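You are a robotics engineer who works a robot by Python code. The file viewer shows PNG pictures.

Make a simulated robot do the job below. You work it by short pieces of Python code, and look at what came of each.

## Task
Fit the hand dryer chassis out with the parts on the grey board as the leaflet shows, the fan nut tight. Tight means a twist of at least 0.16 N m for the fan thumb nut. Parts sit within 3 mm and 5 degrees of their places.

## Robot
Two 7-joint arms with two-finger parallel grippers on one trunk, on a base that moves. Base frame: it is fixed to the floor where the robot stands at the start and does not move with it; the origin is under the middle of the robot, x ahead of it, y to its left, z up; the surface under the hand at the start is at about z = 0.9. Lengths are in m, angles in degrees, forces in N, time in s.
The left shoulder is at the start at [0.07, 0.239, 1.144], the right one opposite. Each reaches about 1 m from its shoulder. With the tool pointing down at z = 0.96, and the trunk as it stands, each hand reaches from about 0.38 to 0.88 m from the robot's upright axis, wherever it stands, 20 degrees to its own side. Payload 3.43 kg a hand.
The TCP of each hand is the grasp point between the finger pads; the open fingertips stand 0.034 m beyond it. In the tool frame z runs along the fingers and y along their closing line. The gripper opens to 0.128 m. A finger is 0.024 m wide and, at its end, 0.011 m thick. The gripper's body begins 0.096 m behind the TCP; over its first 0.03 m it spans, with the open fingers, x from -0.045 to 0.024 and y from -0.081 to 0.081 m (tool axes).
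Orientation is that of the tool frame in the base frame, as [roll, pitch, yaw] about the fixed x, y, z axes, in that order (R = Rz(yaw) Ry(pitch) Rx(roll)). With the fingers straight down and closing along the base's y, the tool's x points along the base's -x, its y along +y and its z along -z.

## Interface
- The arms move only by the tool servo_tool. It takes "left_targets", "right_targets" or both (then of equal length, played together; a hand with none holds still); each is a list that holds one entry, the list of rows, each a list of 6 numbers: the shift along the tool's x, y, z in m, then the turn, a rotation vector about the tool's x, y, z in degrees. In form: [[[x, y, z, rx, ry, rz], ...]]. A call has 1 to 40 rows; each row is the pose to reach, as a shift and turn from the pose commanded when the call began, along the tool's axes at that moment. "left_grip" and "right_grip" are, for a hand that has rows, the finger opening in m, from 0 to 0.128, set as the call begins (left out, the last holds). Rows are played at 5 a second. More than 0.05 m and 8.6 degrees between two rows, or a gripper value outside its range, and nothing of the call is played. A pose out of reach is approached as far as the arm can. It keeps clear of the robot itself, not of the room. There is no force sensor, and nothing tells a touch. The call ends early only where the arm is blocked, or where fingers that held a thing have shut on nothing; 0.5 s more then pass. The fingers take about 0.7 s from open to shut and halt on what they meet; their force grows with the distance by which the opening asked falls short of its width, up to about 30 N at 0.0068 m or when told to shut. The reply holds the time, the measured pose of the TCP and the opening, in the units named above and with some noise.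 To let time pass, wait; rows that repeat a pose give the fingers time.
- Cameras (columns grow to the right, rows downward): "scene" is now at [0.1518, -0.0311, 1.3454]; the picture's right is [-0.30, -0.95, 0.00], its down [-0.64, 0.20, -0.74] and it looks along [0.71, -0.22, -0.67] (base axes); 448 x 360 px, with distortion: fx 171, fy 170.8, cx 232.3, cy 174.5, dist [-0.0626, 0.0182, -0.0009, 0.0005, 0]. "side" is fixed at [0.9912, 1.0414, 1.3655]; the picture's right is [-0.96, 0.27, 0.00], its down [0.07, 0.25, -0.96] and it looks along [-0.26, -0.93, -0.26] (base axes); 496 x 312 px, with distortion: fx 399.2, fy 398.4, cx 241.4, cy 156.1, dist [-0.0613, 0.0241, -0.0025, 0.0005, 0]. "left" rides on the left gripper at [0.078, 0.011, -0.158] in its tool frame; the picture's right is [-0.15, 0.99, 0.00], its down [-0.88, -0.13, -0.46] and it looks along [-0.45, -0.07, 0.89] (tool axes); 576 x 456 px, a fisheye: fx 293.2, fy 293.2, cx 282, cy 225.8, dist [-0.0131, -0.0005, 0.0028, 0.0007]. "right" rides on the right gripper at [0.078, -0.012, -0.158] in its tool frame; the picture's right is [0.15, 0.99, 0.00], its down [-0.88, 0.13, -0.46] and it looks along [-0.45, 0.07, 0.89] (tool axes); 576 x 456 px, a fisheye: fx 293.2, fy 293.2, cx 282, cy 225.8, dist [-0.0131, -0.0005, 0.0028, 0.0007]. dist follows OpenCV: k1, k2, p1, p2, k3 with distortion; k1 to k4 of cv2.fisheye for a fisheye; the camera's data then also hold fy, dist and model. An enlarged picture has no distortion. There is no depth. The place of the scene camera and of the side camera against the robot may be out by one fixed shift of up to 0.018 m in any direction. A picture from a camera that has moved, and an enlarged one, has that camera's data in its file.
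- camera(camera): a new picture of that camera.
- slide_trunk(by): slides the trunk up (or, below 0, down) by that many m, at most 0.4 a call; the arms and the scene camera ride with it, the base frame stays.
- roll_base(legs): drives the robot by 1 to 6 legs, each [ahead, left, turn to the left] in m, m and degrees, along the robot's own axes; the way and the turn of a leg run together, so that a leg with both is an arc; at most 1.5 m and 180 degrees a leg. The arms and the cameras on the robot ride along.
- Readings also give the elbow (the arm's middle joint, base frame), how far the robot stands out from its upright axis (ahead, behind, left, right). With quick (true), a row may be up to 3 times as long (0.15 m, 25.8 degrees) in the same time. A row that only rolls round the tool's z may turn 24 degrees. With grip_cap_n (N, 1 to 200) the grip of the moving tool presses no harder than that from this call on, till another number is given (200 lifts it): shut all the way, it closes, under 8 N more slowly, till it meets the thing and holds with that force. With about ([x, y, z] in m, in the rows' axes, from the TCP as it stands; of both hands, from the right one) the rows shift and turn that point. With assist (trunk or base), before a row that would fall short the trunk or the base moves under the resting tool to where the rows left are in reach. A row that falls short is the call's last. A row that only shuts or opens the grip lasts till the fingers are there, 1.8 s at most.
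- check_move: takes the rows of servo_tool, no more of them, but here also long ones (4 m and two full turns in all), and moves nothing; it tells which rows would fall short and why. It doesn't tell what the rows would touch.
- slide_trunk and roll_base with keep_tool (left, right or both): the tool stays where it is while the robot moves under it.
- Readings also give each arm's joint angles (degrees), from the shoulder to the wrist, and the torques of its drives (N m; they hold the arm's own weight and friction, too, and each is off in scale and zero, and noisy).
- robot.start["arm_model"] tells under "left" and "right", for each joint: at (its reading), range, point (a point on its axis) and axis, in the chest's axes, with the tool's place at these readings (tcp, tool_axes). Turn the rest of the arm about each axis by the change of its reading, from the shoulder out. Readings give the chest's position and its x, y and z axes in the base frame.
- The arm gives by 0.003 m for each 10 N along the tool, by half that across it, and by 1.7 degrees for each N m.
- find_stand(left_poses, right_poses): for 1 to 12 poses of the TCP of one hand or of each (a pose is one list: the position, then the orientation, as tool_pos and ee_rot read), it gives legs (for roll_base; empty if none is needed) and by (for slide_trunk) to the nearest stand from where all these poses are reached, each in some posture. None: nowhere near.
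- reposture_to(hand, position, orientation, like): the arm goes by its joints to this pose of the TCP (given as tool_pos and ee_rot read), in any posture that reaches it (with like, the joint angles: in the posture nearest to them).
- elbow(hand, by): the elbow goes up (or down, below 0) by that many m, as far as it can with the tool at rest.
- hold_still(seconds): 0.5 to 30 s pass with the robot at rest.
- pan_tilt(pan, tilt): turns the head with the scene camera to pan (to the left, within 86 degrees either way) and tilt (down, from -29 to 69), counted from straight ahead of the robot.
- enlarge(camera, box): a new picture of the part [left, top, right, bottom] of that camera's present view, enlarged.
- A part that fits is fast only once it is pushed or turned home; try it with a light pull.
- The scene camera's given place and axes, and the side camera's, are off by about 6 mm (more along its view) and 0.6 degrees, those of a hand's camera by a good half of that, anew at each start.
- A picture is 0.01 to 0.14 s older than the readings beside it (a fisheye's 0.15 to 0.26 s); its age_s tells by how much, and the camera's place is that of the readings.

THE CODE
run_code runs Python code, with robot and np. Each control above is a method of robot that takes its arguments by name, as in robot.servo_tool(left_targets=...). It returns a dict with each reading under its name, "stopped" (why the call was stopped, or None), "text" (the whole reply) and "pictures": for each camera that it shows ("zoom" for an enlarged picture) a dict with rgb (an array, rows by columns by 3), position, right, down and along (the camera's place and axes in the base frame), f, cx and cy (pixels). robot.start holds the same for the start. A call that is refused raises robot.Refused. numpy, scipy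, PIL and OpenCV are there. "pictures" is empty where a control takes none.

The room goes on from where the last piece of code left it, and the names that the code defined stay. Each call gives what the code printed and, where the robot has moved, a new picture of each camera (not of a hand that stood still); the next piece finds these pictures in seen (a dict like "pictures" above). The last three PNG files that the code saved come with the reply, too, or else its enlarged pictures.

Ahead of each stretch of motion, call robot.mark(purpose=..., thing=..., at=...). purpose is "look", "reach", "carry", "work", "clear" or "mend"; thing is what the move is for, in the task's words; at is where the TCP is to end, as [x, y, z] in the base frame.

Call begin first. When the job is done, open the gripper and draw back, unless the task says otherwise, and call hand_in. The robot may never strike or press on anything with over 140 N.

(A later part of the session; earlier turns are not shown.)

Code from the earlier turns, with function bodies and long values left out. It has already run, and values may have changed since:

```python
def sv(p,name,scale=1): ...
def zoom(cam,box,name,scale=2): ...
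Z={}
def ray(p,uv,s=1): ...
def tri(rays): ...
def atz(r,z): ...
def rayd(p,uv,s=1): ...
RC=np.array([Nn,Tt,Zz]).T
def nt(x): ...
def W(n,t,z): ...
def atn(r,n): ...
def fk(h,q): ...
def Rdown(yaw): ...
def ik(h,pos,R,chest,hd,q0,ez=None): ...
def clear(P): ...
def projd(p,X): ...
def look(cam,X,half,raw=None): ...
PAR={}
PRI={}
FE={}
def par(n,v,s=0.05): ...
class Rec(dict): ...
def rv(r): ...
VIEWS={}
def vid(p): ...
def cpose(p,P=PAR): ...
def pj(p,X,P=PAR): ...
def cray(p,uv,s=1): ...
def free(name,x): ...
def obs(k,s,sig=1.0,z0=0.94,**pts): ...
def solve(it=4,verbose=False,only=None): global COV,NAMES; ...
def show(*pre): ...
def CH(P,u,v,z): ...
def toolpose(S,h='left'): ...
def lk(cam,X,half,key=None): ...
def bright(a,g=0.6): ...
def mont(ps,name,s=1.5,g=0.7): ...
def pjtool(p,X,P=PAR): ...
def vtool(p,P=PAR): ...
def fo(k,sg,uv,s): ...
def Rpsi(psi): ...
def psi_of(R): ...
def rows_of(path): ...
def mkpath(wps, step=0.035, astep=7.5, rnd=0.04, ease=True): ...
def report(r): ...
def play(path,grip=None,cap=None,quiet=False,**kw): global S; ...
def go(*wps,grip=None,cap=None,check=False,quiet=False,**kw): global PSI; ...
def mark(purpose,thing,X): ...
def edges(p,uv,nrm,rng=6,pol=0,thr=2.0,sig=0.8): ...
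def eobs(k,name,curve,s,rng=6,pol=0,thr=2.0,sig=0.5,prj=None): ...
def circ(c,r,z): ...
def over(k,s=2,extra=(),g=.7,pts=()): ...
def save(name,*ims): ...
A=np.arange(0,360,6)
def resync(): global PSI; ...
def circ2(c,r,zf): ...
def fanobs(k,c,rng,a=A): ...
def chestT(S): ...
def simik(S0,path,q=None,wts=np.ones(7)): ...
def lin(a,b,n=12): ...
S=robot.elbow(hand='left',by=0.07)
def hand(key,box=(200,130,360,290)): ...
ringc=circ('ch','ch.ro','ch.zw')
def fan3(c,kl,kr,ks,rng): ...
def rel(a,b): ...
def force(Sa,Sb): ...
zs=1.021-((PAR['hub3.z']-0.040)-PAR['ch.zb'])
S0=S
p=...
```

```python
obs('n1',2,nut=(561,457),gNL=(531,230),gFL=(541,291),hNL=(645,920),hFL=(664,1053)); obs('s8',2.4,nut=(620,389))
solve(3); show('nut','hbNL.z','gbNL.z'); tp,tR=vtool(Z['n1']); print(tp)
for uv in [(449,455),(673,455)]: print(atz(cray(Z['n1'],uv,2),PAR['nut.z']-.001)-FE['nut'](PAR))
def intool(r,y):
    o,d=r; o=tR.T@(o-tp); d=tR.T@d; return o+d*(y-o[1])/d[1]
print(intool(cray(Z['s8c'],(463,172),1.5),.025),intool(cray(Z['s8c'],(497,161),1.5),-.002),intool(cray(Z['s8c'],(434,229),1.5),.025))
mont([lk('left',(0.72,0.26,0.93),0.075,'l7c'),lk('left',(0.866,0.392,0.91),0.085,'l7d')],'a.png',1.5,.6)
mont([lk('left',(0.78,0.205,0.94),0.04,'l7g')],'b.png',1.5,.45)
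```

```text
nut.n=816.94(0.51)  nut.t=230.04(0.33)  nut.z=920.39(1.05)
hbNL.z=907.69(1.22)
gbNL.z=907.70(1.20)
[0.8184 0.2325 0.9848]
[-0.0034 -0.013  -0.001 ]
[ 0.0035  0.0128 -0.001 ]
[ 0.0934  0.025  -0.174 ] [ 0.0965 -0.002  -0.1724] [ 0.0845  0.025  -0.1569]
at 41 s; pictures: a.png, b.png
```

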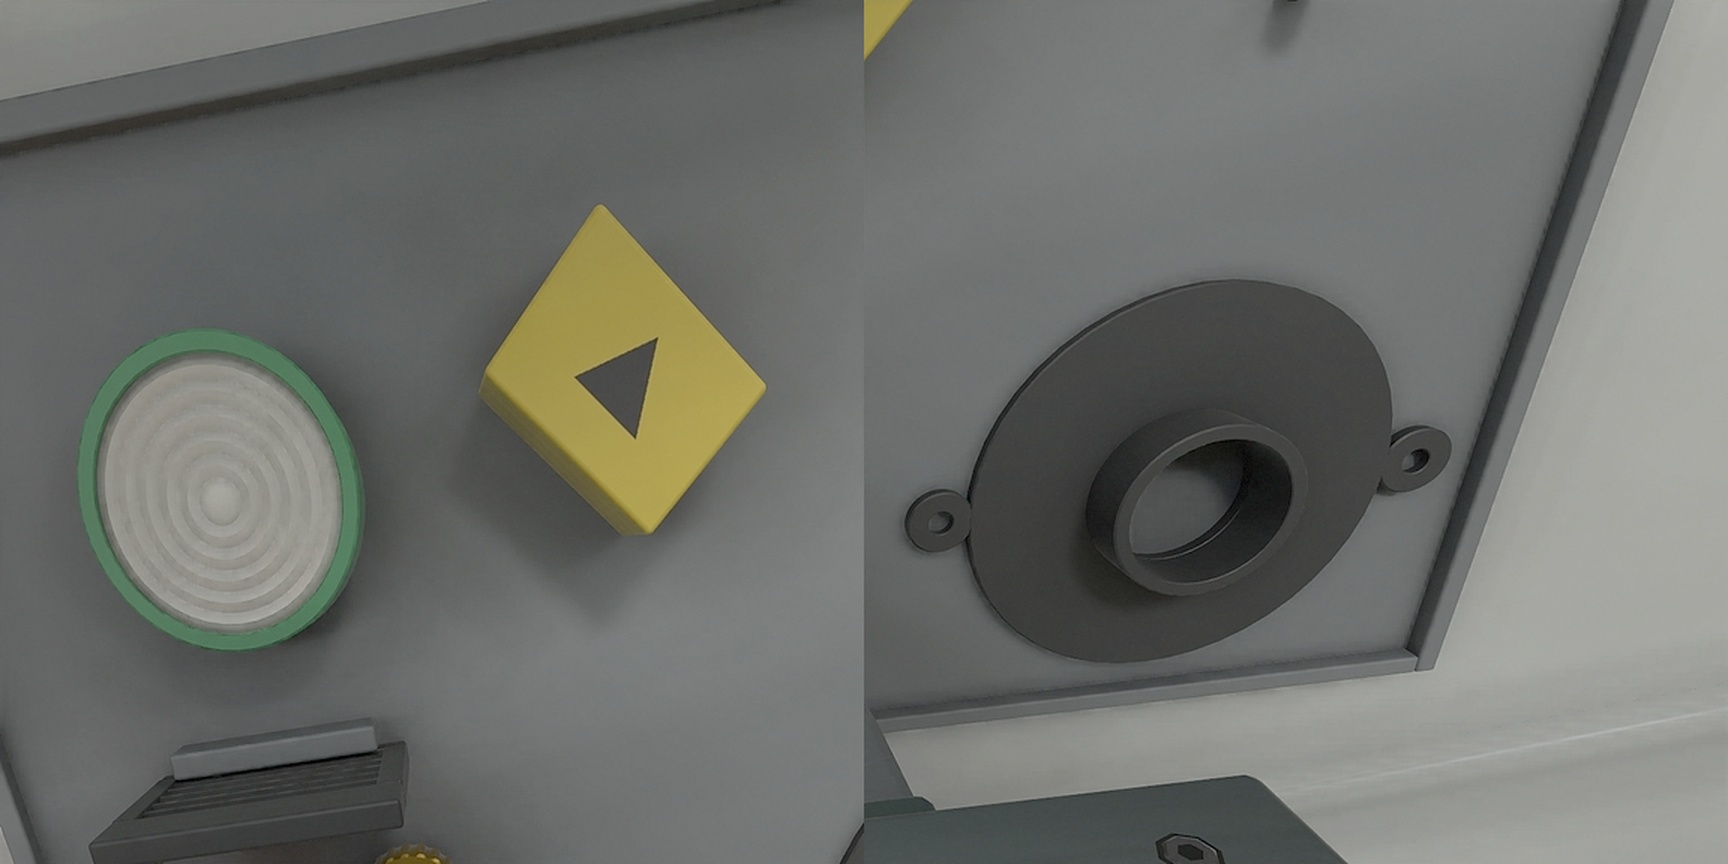

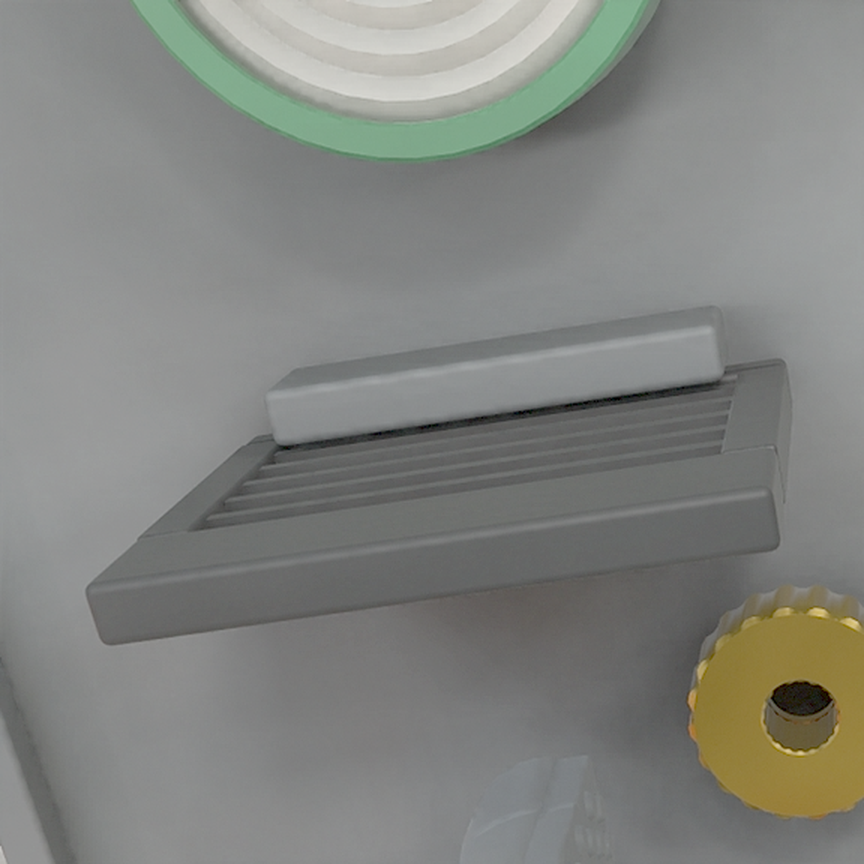

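```python
obs('l7c',1.5,filt=(220,498),tri1=(636,439),tri2=(574,377),tri3=(658,337))
obs('l7d',1.5,ear1=(1416-864,461),ear2=(941-864,522))
go((0.8155,0.2275,0.9432,-6.5),step=0.013,grip=0.040)
p=hand('n2',(225,150,335,260)); print(vtool(p)[0])
par('nut.rb',.0046,.002)
for rng in (12,4):
    eobs('n2','rb',circ('nut','nut.rb','nut.z'),A[::2],rng); eobs('n1','rb',circ('nut','nut.rb','nut.z'),A[::2],3); solve(2)
show('nut'); tp,tR=vtool(p); print(tp,tR.T@(FE['nut'](PAR)-tp))
lk('side',(0.817,0.2296,0.93),0.05,'s9'); save('a.png',over('n2',1.3),over('s9',2))
```

```text
t=43.2 stopped None | pos [0.8161 0.2272 0.9429] psi -6.4 tilt [-0.02 -0.2 ] | cmd [0.8155 0.2275 0.9432] | grip 0.0398
   q [79.1, 59.0, -110.7, 78.8, 90.1, -59.1, 38.5] tau [19.99, 4.27, 7.01, -1.86, -0.01, 0.09, -0.06] elbow [0.58  0.413 1.354] chest z 1.4108
[0.8169 0.2278 0.944 ]
nut.n=817.02(0.48)  nut.t=229.93(0.25)  nut.z=920.46(1.04)  nut.rb=4.43(0.03)
[0.8162 0.2282 0.9436] [-0.0006  0.0018  0.0232]
at 43 s; pictures: scene, left, side, a.png
```

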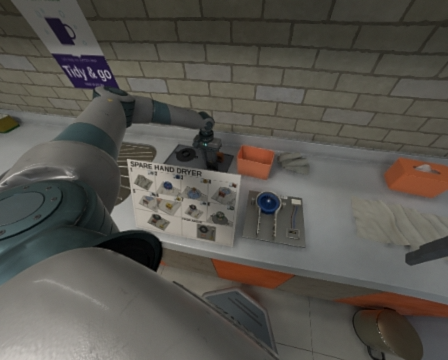

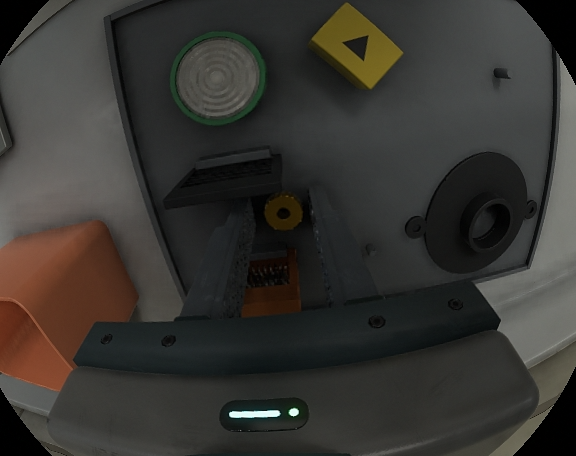

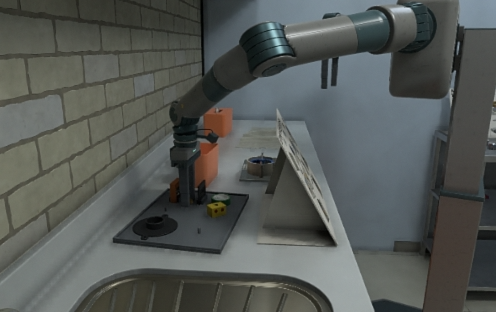

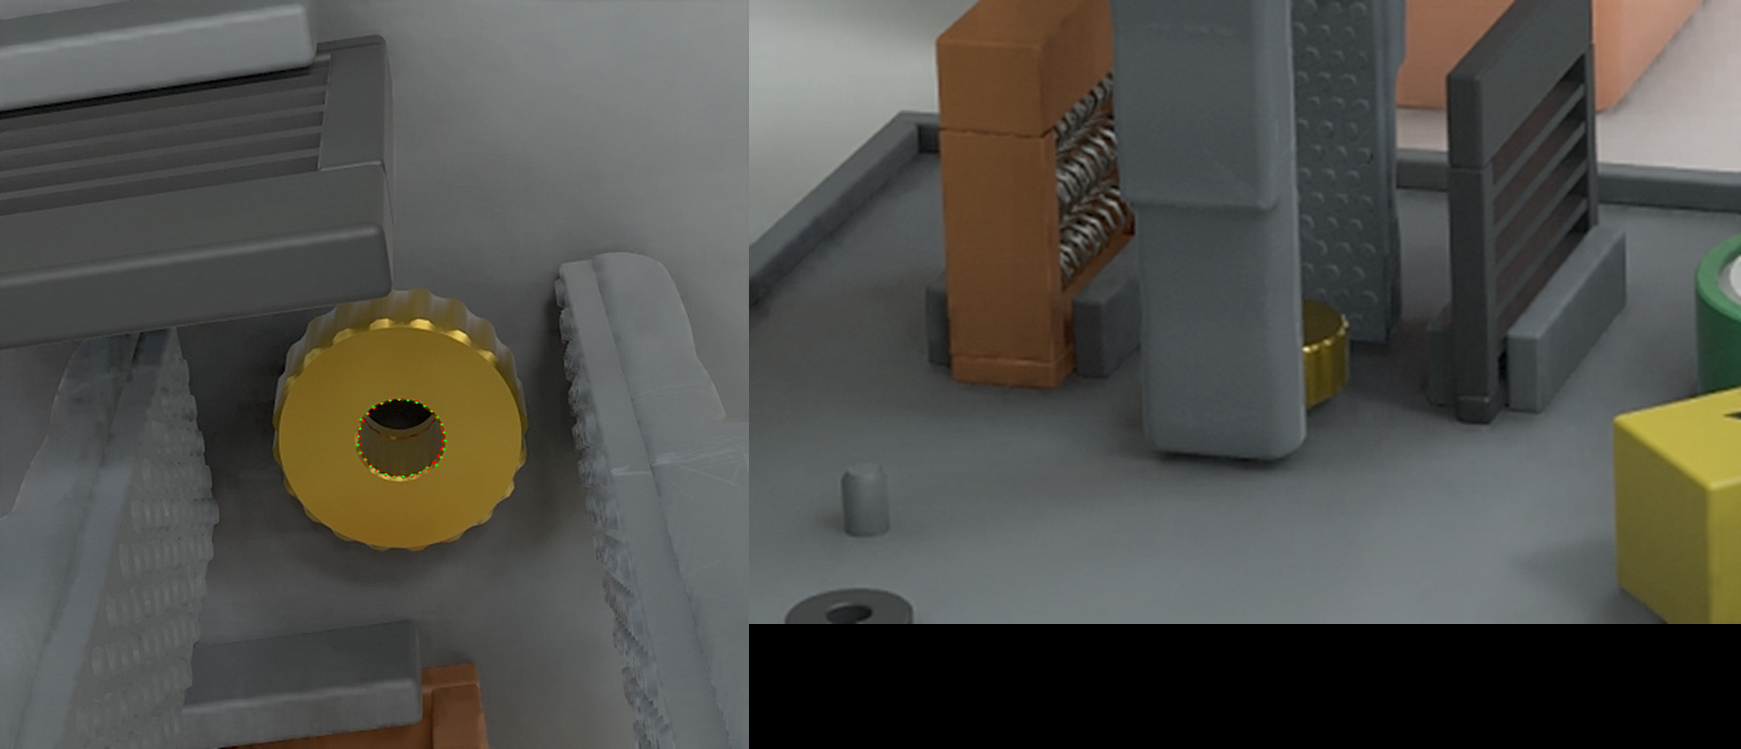

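```python
go((0.8160,0.2285,0.9430,-6.5),grip=0.0)
hand('n3',(225,150,335,260))
mark('carry','fan thumb nut',(0.61,-0.0912,1.0))
go((0.8160,0.2285,1.025,-6.5),step=0.025)
hand('n4',(225,150,335,260)); mont([Z['n3'],Z['n4']],'a.png',1.3)
```

```text
t=43.8 stopped None | pos [0.8169 0.229  0.9432] psi -6.5 tilt [-0.02 -0.2 ] | cmd [0.816  0.2285 0.943 ] | grip 0.025
   q [79.0, 59.0, -110.6, 78.6, 90.2, -59.1, 38.3] tau [20.23, 4.94, 6.97, -1.06, -0.12, 0.0, -0.08] elbow [0.58  0.413 1.354] chest z 1.4108
t=45.3 stopped None | pos [0.8167 0.2285 1.0237] psi -6.5 tilt [-0.02 -0.2 ] | cmd [0.816  0.2285 1.025 ] | grip 0.025
   q [87.2, 63.0, -109.6, 84.9, 90.7, -67.5, 39.7] tau [20.49, 2.29, 8.3, -0.71, 0.0, -0.02, -0.07] elbow [0.571 0.431 1.39 ] chest z 1.411
at 45 s; pictures: scene, left, side, a.png
```

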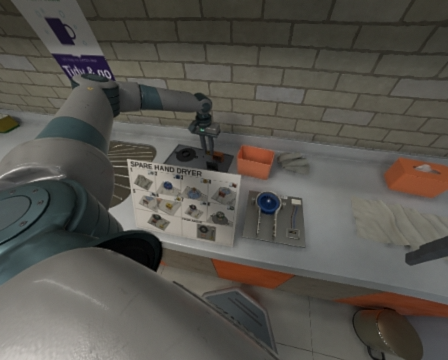

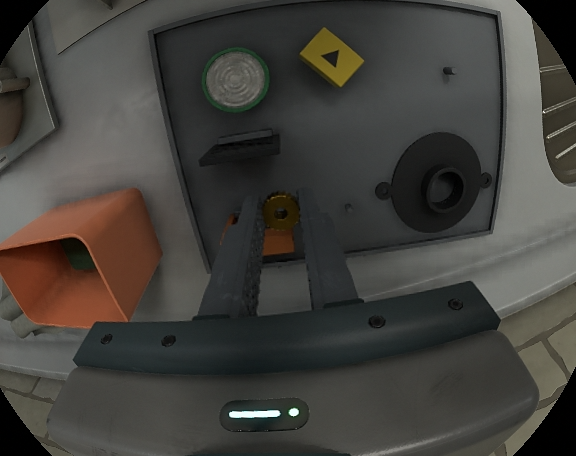

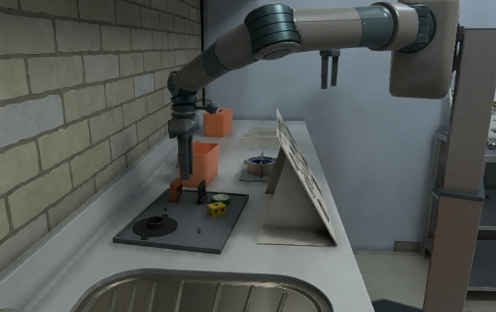

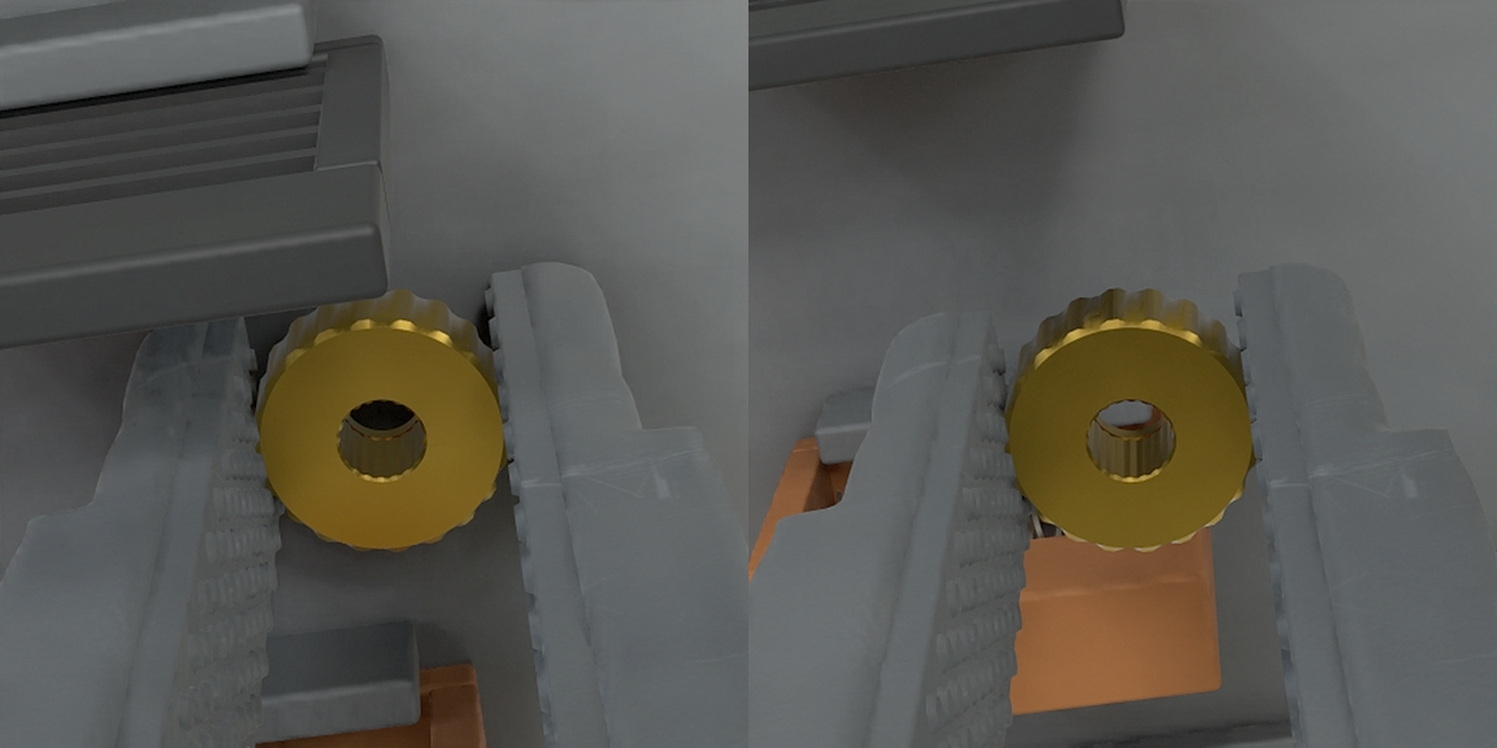

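```python
go((0.705,0.12,1.045,15),(0.675,-0.03,1.04,38),(0.6097,-0.0913,1.035,55),(0.6097,-0.0913,1.0135,55),step=0.03,rnd=.04)
p=hand('n5',(225,150,335,260)); print(vtool(p)[0]); hand('n5w',(160,90,400,330)); lk('right',(0.61,-0.092,0.975),0.08,'r9'); lk('side',(0.61,-0.092,0.98),0.08,'s10')
def chobs(k,ring=None,fan=None,posts='',rng=3):
    zr=lambda P:P['hub4.z']-P['hub.z']+P['fan.zr']
    if ring is not None: eobs(k,'ring',ringc,ring,rng)
    if fan is not None: eobs(k,'fri',circ2('hub4','fan.ri',zr),fan,rng)
    par('ch.rp',.007,.001)
    for sd in posts:
        sg=1 if sd=='L' else -1
        eobs(k,'post'+sd,lambda P,s,sg=sg:CH(P,P['ch.rp']*np.cos(np.radians(s)),sg*P['ch.vp']+P['ch.rp']*np.sin(np.radians(s)),P['ch.zpost']),A[::3],rng)
ex=[ringc(PAR,np.arange(-140,141,5))]
save('a.png',over('n5w',1.5,ex),over('n5',1.5)); save('b.png',over('r9',2,ex)); mont([Z['s10']],'c.png',2.4)
```

```text
t=49.3 stopped None | pos [ 0.6083 -0.091   1.0147] psi 55.0 tilt [-0.2  -0.11] | cmd [ 0.6097 -0.0913  1.0135] | grip 0.025
   q [83.6, 33.7, -107.3, 109.6, 77.5, -72.2, 157.7] tau [23.62, 1.93, 7.94, 1.67, -0.07, 0.05, -0.11] elbow [0.643 0.231 1.361] chest z 1.4103
[ 0.6091 -0.09    1.0123]
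at 49 s; pictures: scene, left, side, a.png, b.png, c.png
```

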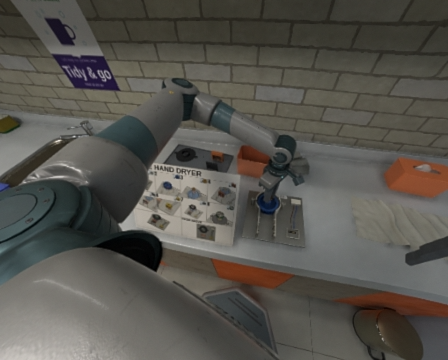

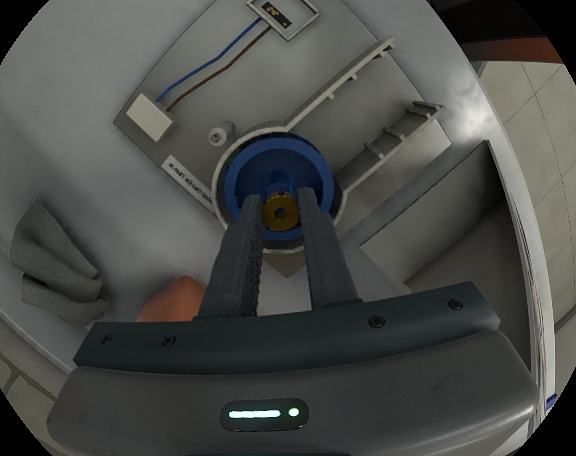

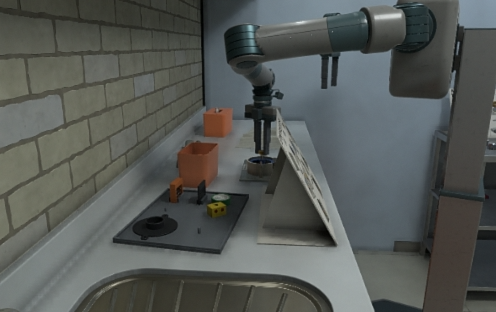

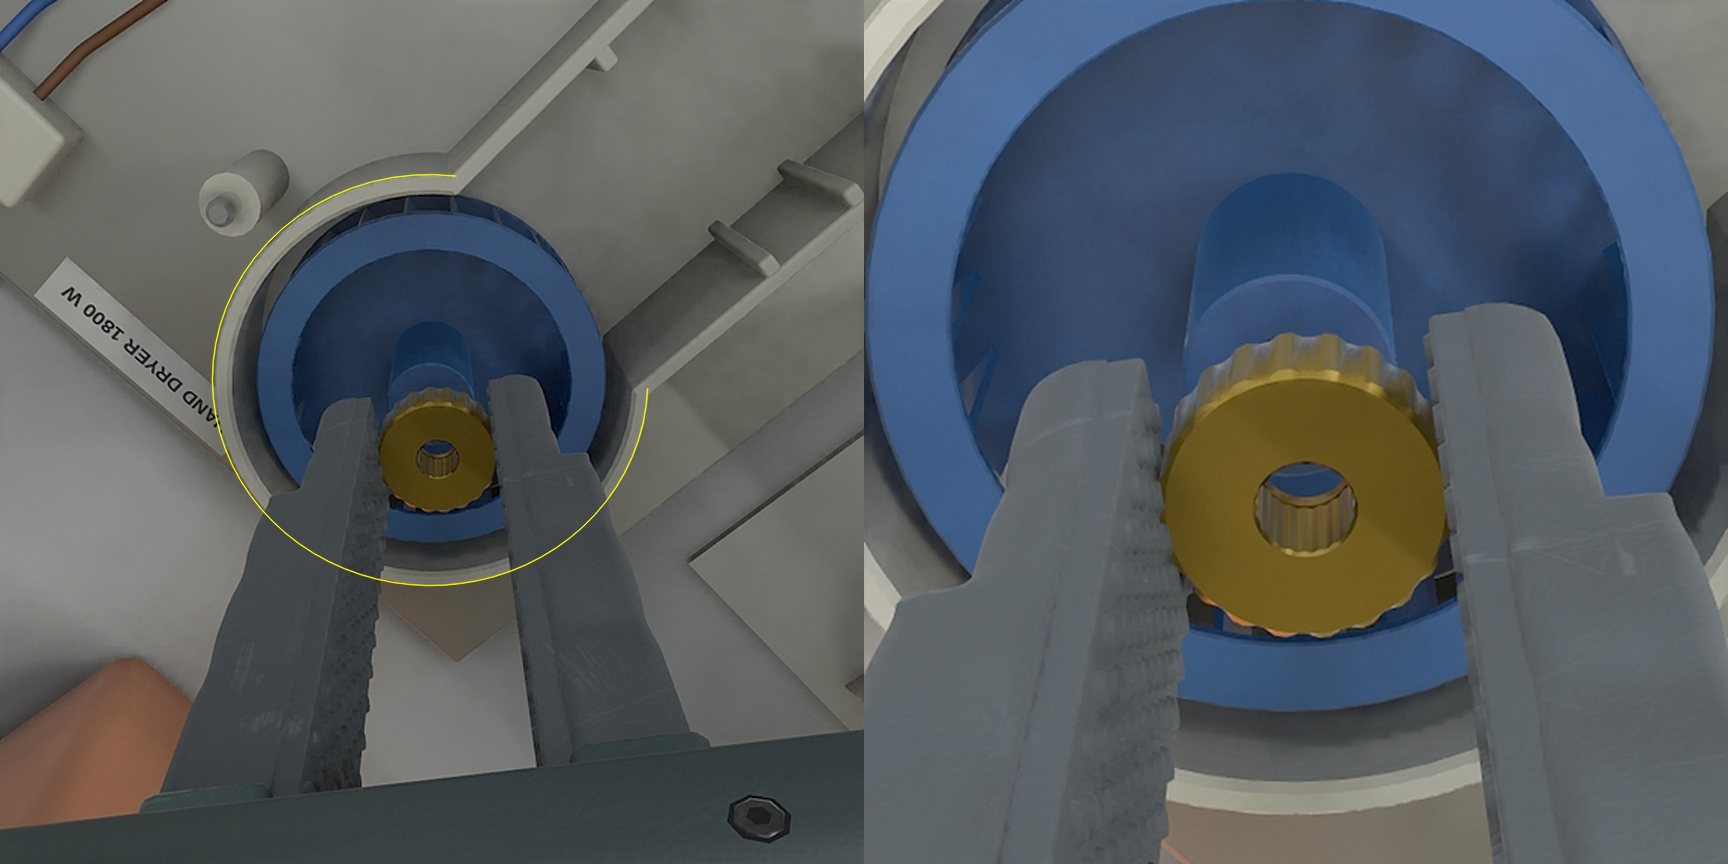

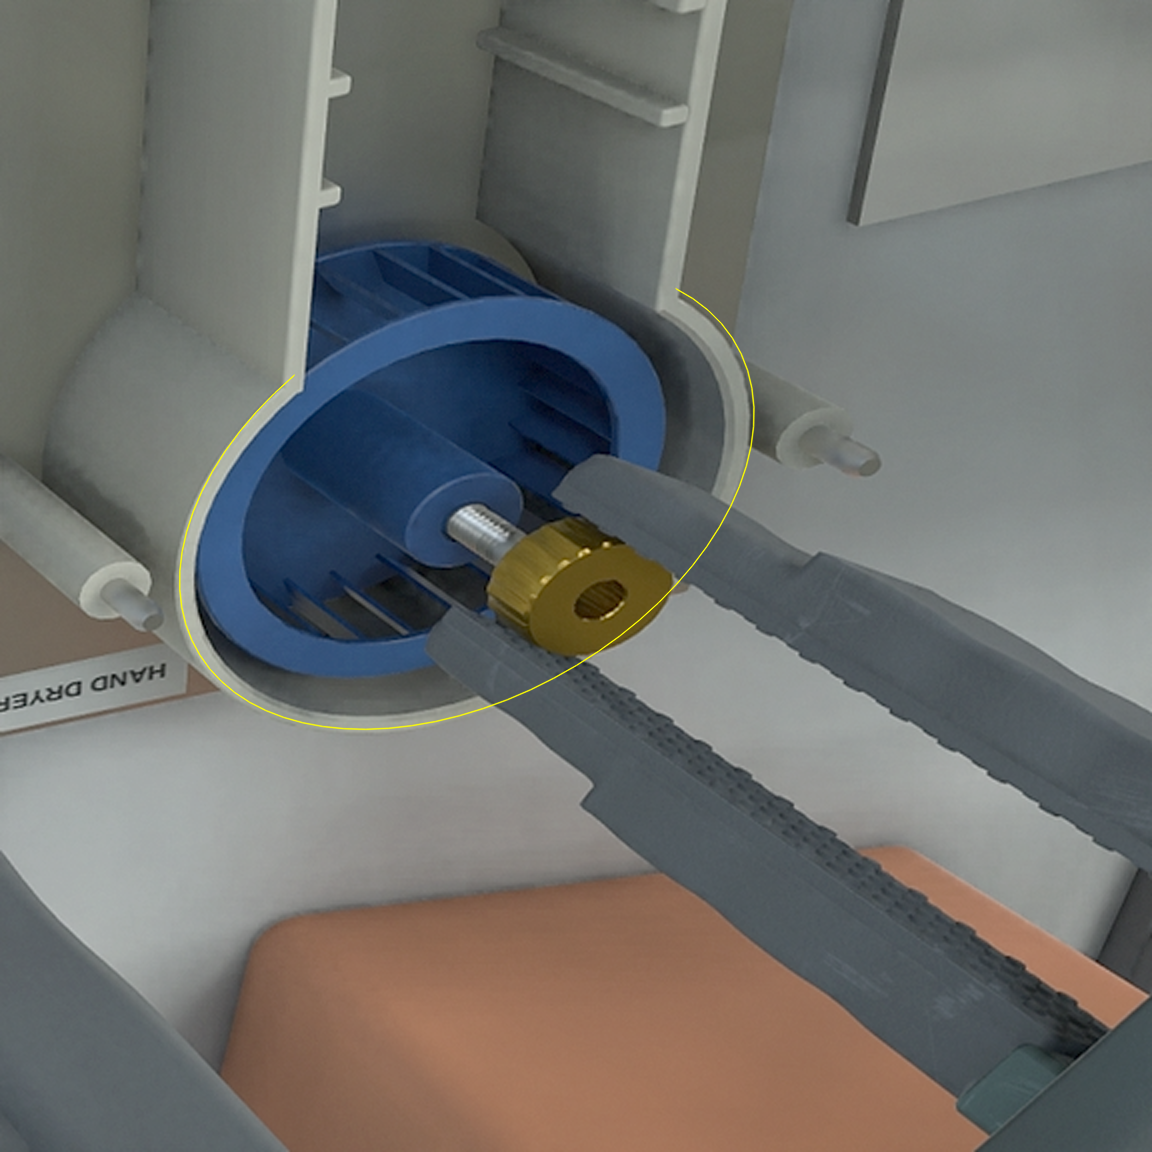

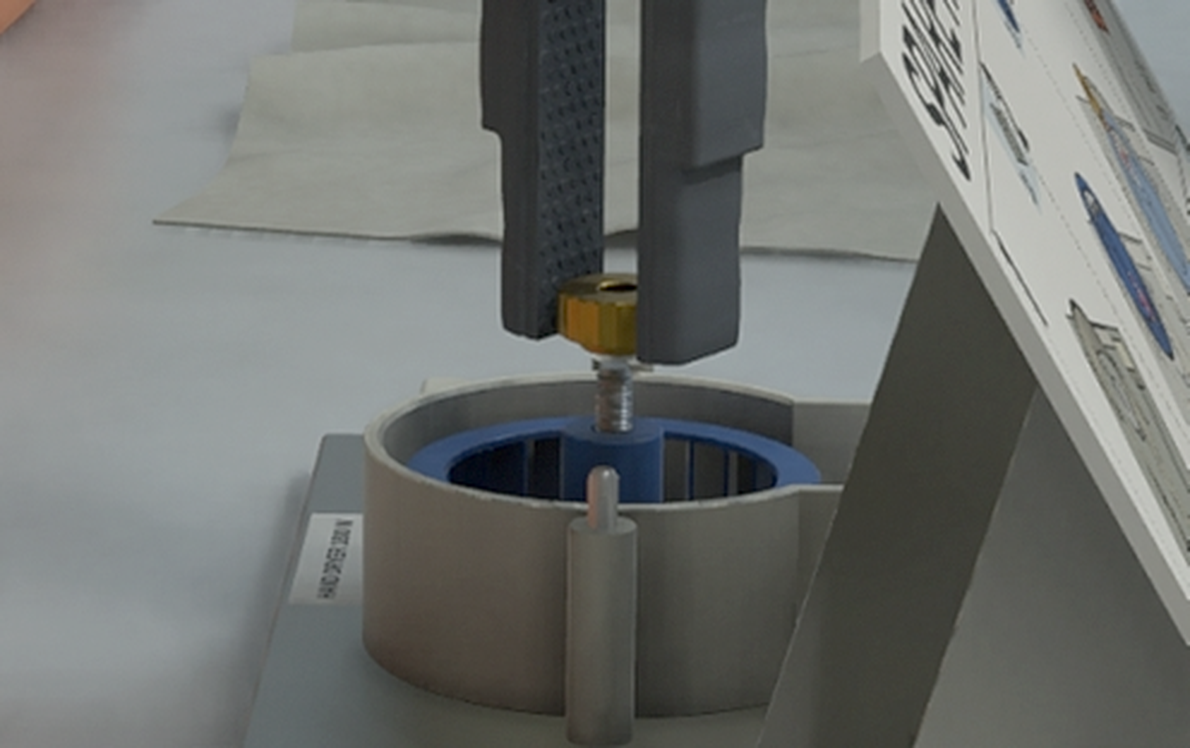

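```python
def loosen():
    for key,v in VIEWS.items():
        if key[0] in('left','right'):
            for i in range(3): PRI[f'{v}.p{i}']=(0,.0008); PRI[f'{v}.r{i}']=(0,np.radians(.09))
_solve=solve
def solve(*a,**k): loosen(); _solve(*a,**k)
obs('n5w',1.5,postR=(230,203),pinR=(220,213))
obs('r9',2,postR=(115,589),pinR=(153,621),postL=(814,436),pinL=(871,464),R3=(339,81),R4=(330,192),L4=(675,116))
obs('n5',1.5,z0=.99,nut2=(1306-864,510)); obs('r9',2,nut2=(601,601)); obs('s10',2.4,nut2=(618,287),pinL=(603,469))
solve(2)
for rng in (4,2):
    chobs('n5w',np.r_[np.arange(-135,-5,5),np.arange(110,135,5),np.arange(50,75,5)],np.arange(165,340,6),'R',rng)
    chobs('n5',None,np.arange(150,350,6),'',rng)
    chobs('r9',np.r_[np.arange(90,136,3),np.arange(-135,0,4)],np.arange(100,350,6),'',rng)
    eobs('n5','rb',circ('nut2','nut.rb','nut2.z'),A[::2],rng+1); solve(2)
show('nut2','ch.zs','left'); rel('nut2','ch'); tp,tR=vtool(Z['n5']); print(tp,tR.T@(FE['nut2'](PAR)-tp), tR[:,2])
```

```text
nut2.n=609.24(0.48)  nut2.t=-90.31(0.38)  nut2.z=991.19(1.07)
ch.zs=972.85(1.03)
left.p0=0.59(0.26)  left.r0=0.14(0.07)  left.p1=-3.16(0.33)  left.r1=0.02(0.06)  left.p2=-0.95(0.96)  left.r2=0.27(0.05)
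n -0.81 (0.17) mm; t 0.84 (0.18) mm; 
[ 0.6092 -0.0904  1.0132] [-0.0001 -0.      0.0221] [-0.0032  0.0002 -1.    ]
at 49 s; pictures: none, as the robot has not moved
```

```python
S0=S
go((0.6103,-0.0920,1.011,55),(0.6103,-0.0920,1.003,55),step=0.003,rnd=.001)
print(force(S0,S))
SB=[245,145,277,165]
def side(key,box=SB):
    p=robot.enlarge(camera='side',box=list(box))['pictures']['zoom'];p['cam']='side';vid(p);Z[key]=p;return p
p=hand('n6',(225,150,335,260)); print(vtool(p)[0]); lk('right',(0.61,-0.092,0.975),0.05,'r10'); side('s11')
mont([p,Z['r10'],Z['s11']],'a.png',1.1)
```

```text
t=50.9 stopped None | pos [ 0.6103 -0.0907  1.0033] psi 55.0 tilt [ 0.08 -0.06] | cmd [ 0.6103 -0.092   1.003 ] | grip 0.025
   q [82.6, 33.4, -107.5, 108.8, 76.4, -71.7, 157.6] tau [24.31, 2.28, 7.19, 0.41, -0.35, -0.47, 0.0] elbow [0.643 0.229 1.355] chest z 1.4103
[-1.8007 -1.7752  0.272 ]
[ 0.6104 -0.0892  1.0033]
at 51 s; pictures: scene, left, side, a.png
```

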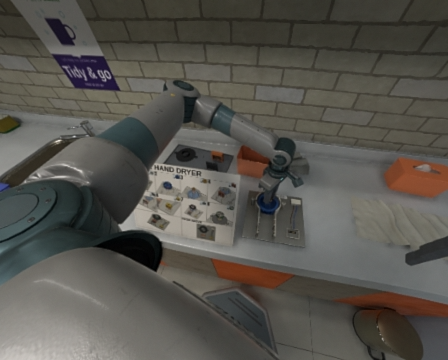

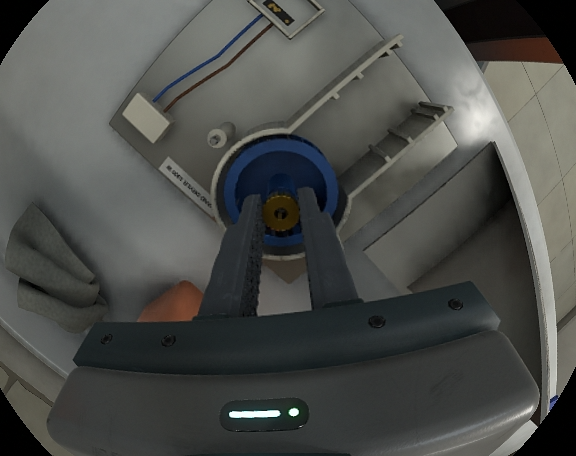

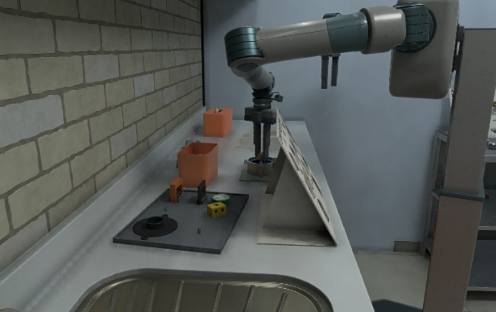

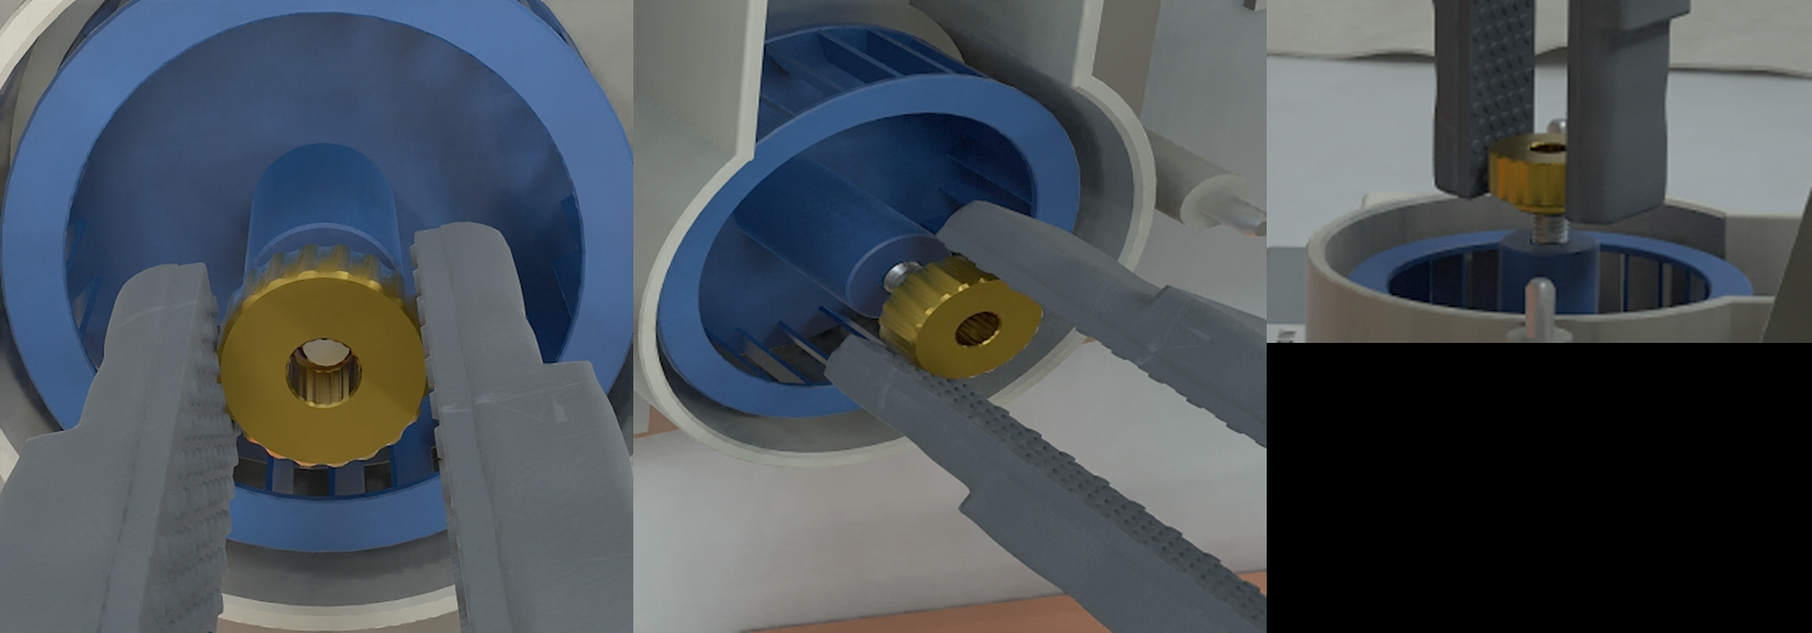

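```python
S0=S
go((0.6100,-0.0922,0.9995,55),step=0.002)
print(force(S0,S))
p=hand('n7',(225,150,335,260)); print(vtool(p)[0]); lk('right',(0.61,-0.092,0.975),0.05,'r11'); side('s12')
mont([p,Z['r11'],Z['s12']],'a.png',1.1)
```

```text
t=51.6 stopped None | pos [ 0.6107 -0.0916  1.0016] psi 55.0 tilt [0.14 0.02] | cmd [ 0.61   -0.0922  0.9995] | grip 0.025
   q [82.4, 33.3, -107.6, 108.8, 76.0, -71.6, 157.8] tau [22.75, 2.81, 7.36, 0.42, -0.11, -0.34, -0.12] elbow [0.642 0.225 1.353] chest z 1.4103
[1.0069 0.2689 1.0802]
[ 0.6103 -0.0913  0.9999]
at 52 s; pictures: scene, side, a.png
```

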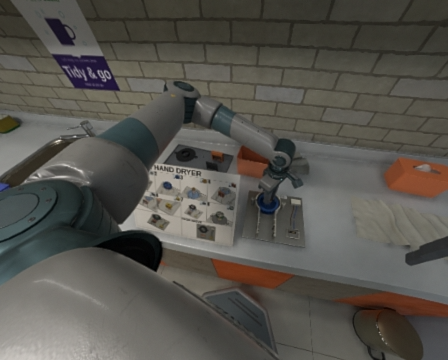

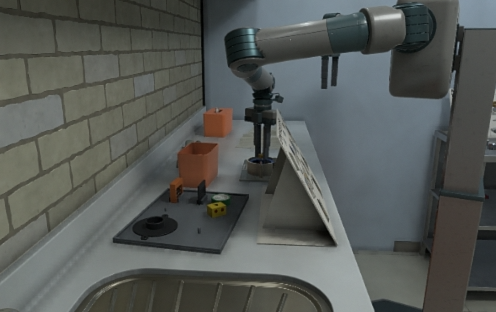

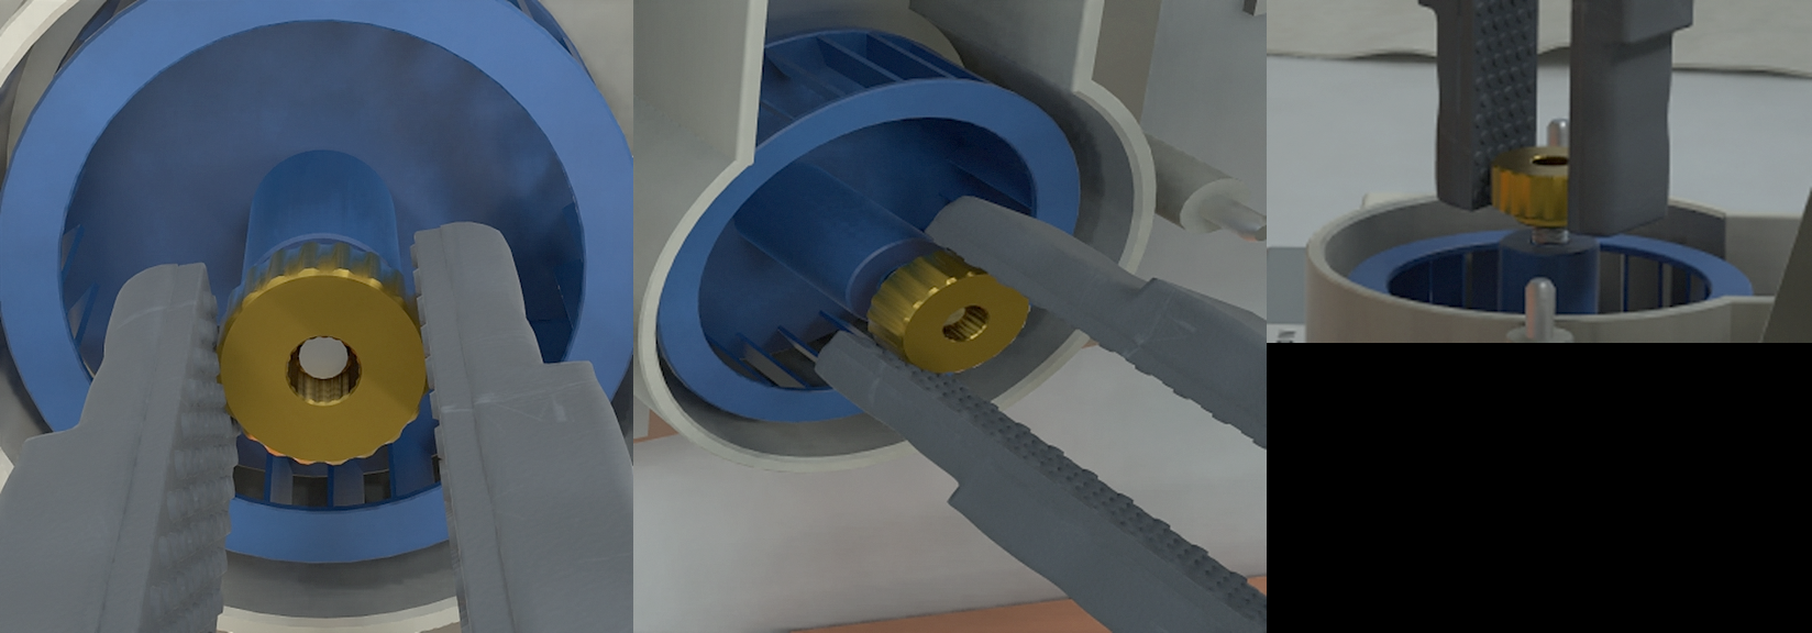

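```python
S1_=S
go((0.6098,-0.0921,0.9975,55),step=0.002)
print(force(S0,S))
p=hand('n8',(225,150,335,260)); print(vtool(p)[0]); lk('right',(0.61,-0.092,0.975),0.05,'r12'); side('s13')
mont([p,Z['r12']],'a.png',1.1); mont([Z['s11'],Z['s12'],Z['s13']],'b.png',1.25)
```

```text
t=52.3 stopped None | pos [ 0.6107 -0.0916  1.0016] psi 55.0 tilt [ 0.08 -0.06] | cmd [ 0.6098 -0.0921  0.9975] | grip 0.025
   q [82.3, 33.3, -107.6, 108.6, 76.0, -71.6, 157.7] tau [20.79, 2.31, 5.74, -0.14, -0.25, -0.43, -0.1] elbow [0.642 0.225 1.353] chest z 1.411
[0.3697 0.1489 5.8465]
[ 0.6102 -0.0913  0.9999]
at 52 s; pictures: scene, side, a.png, b.png
```

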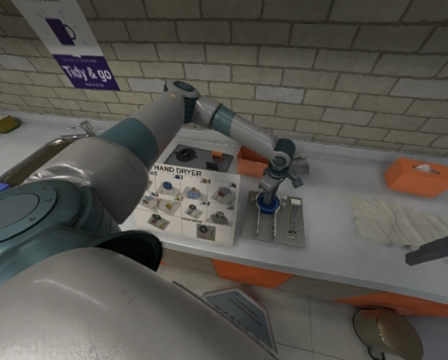

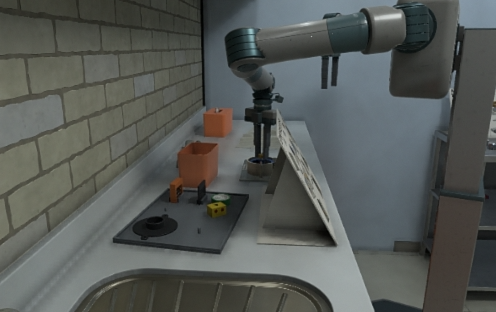

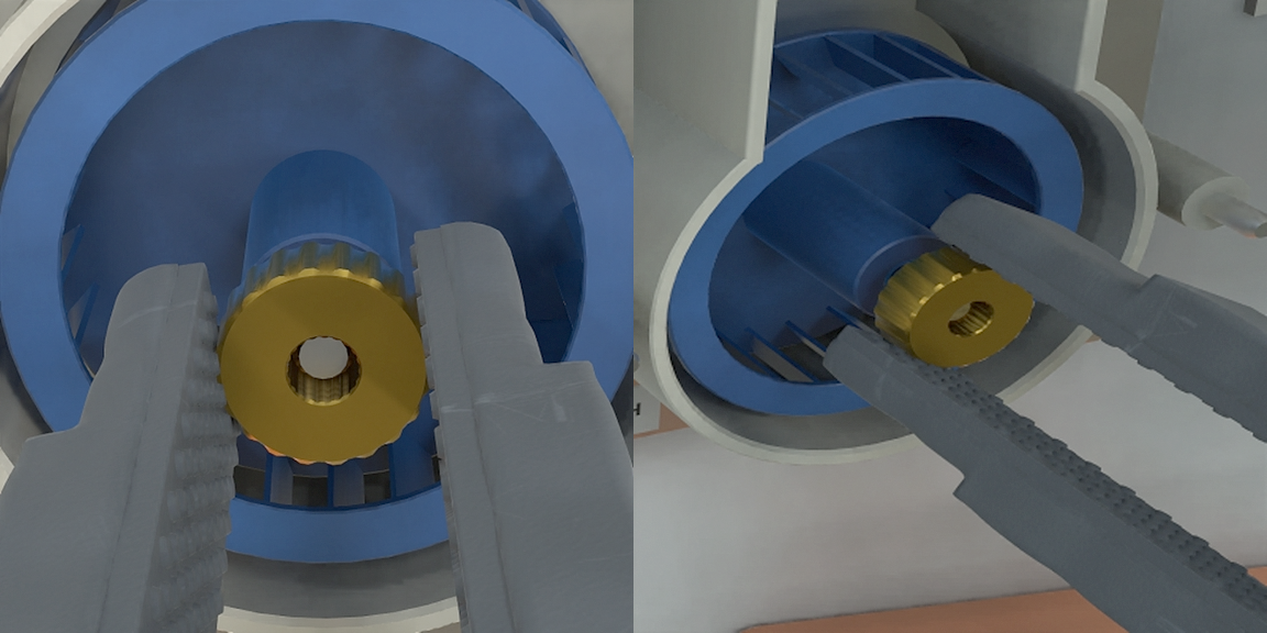

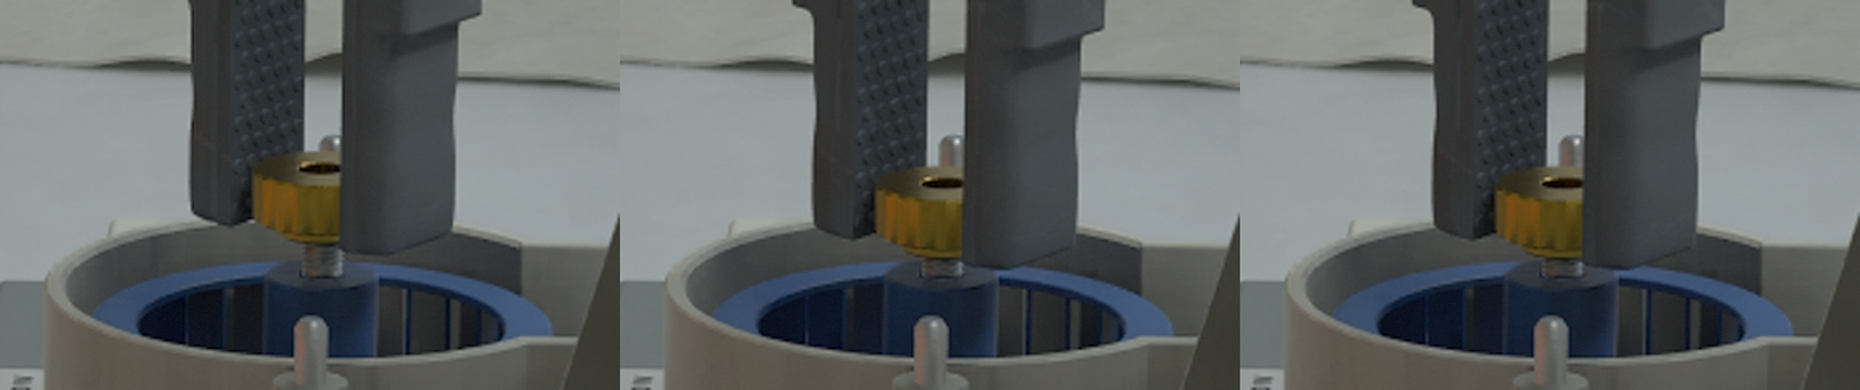

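```python
mark('work','fan thumb nut',(0.61,-0.0912,0.996))
S0=S
go((0.6098,-0.0919,0.9978,-65),astep=20)
print(force(S0,S))
p=hand('n9',(225,150,335,260)); print(vtool(p)[0]); lk('right',(0.61,-0.092,0.975),0.05,'r13'); side('s14')
mont([p,Z['r13']],'a.png',1.1); mont([Z['s13'],Z['s14']],'b.png',1.8)
```

```text
t=54.5 stopped None | pos [ 0.6108 -0.0914  1.0011] psi -64.6 tilt [-0.09 -0.04] | cmd [ 0.6098 -0.0919  0.9978] | grip 0.025
   q [89.2, 31.0, -117.2, 108.4, 79.8, -64.0, 39.5] tau [22.65, 0.55, 5.75, -0.66, -0.69, 0.2, -0.08] elbow [0.649 0.21  1.393] chest z 1.4096
[-1.3558  3.0247  1.1259]
[ 0.6102 -0.0909  0.9991]
at 55 s; pictures: scene, left, side, a.png, b.png
```

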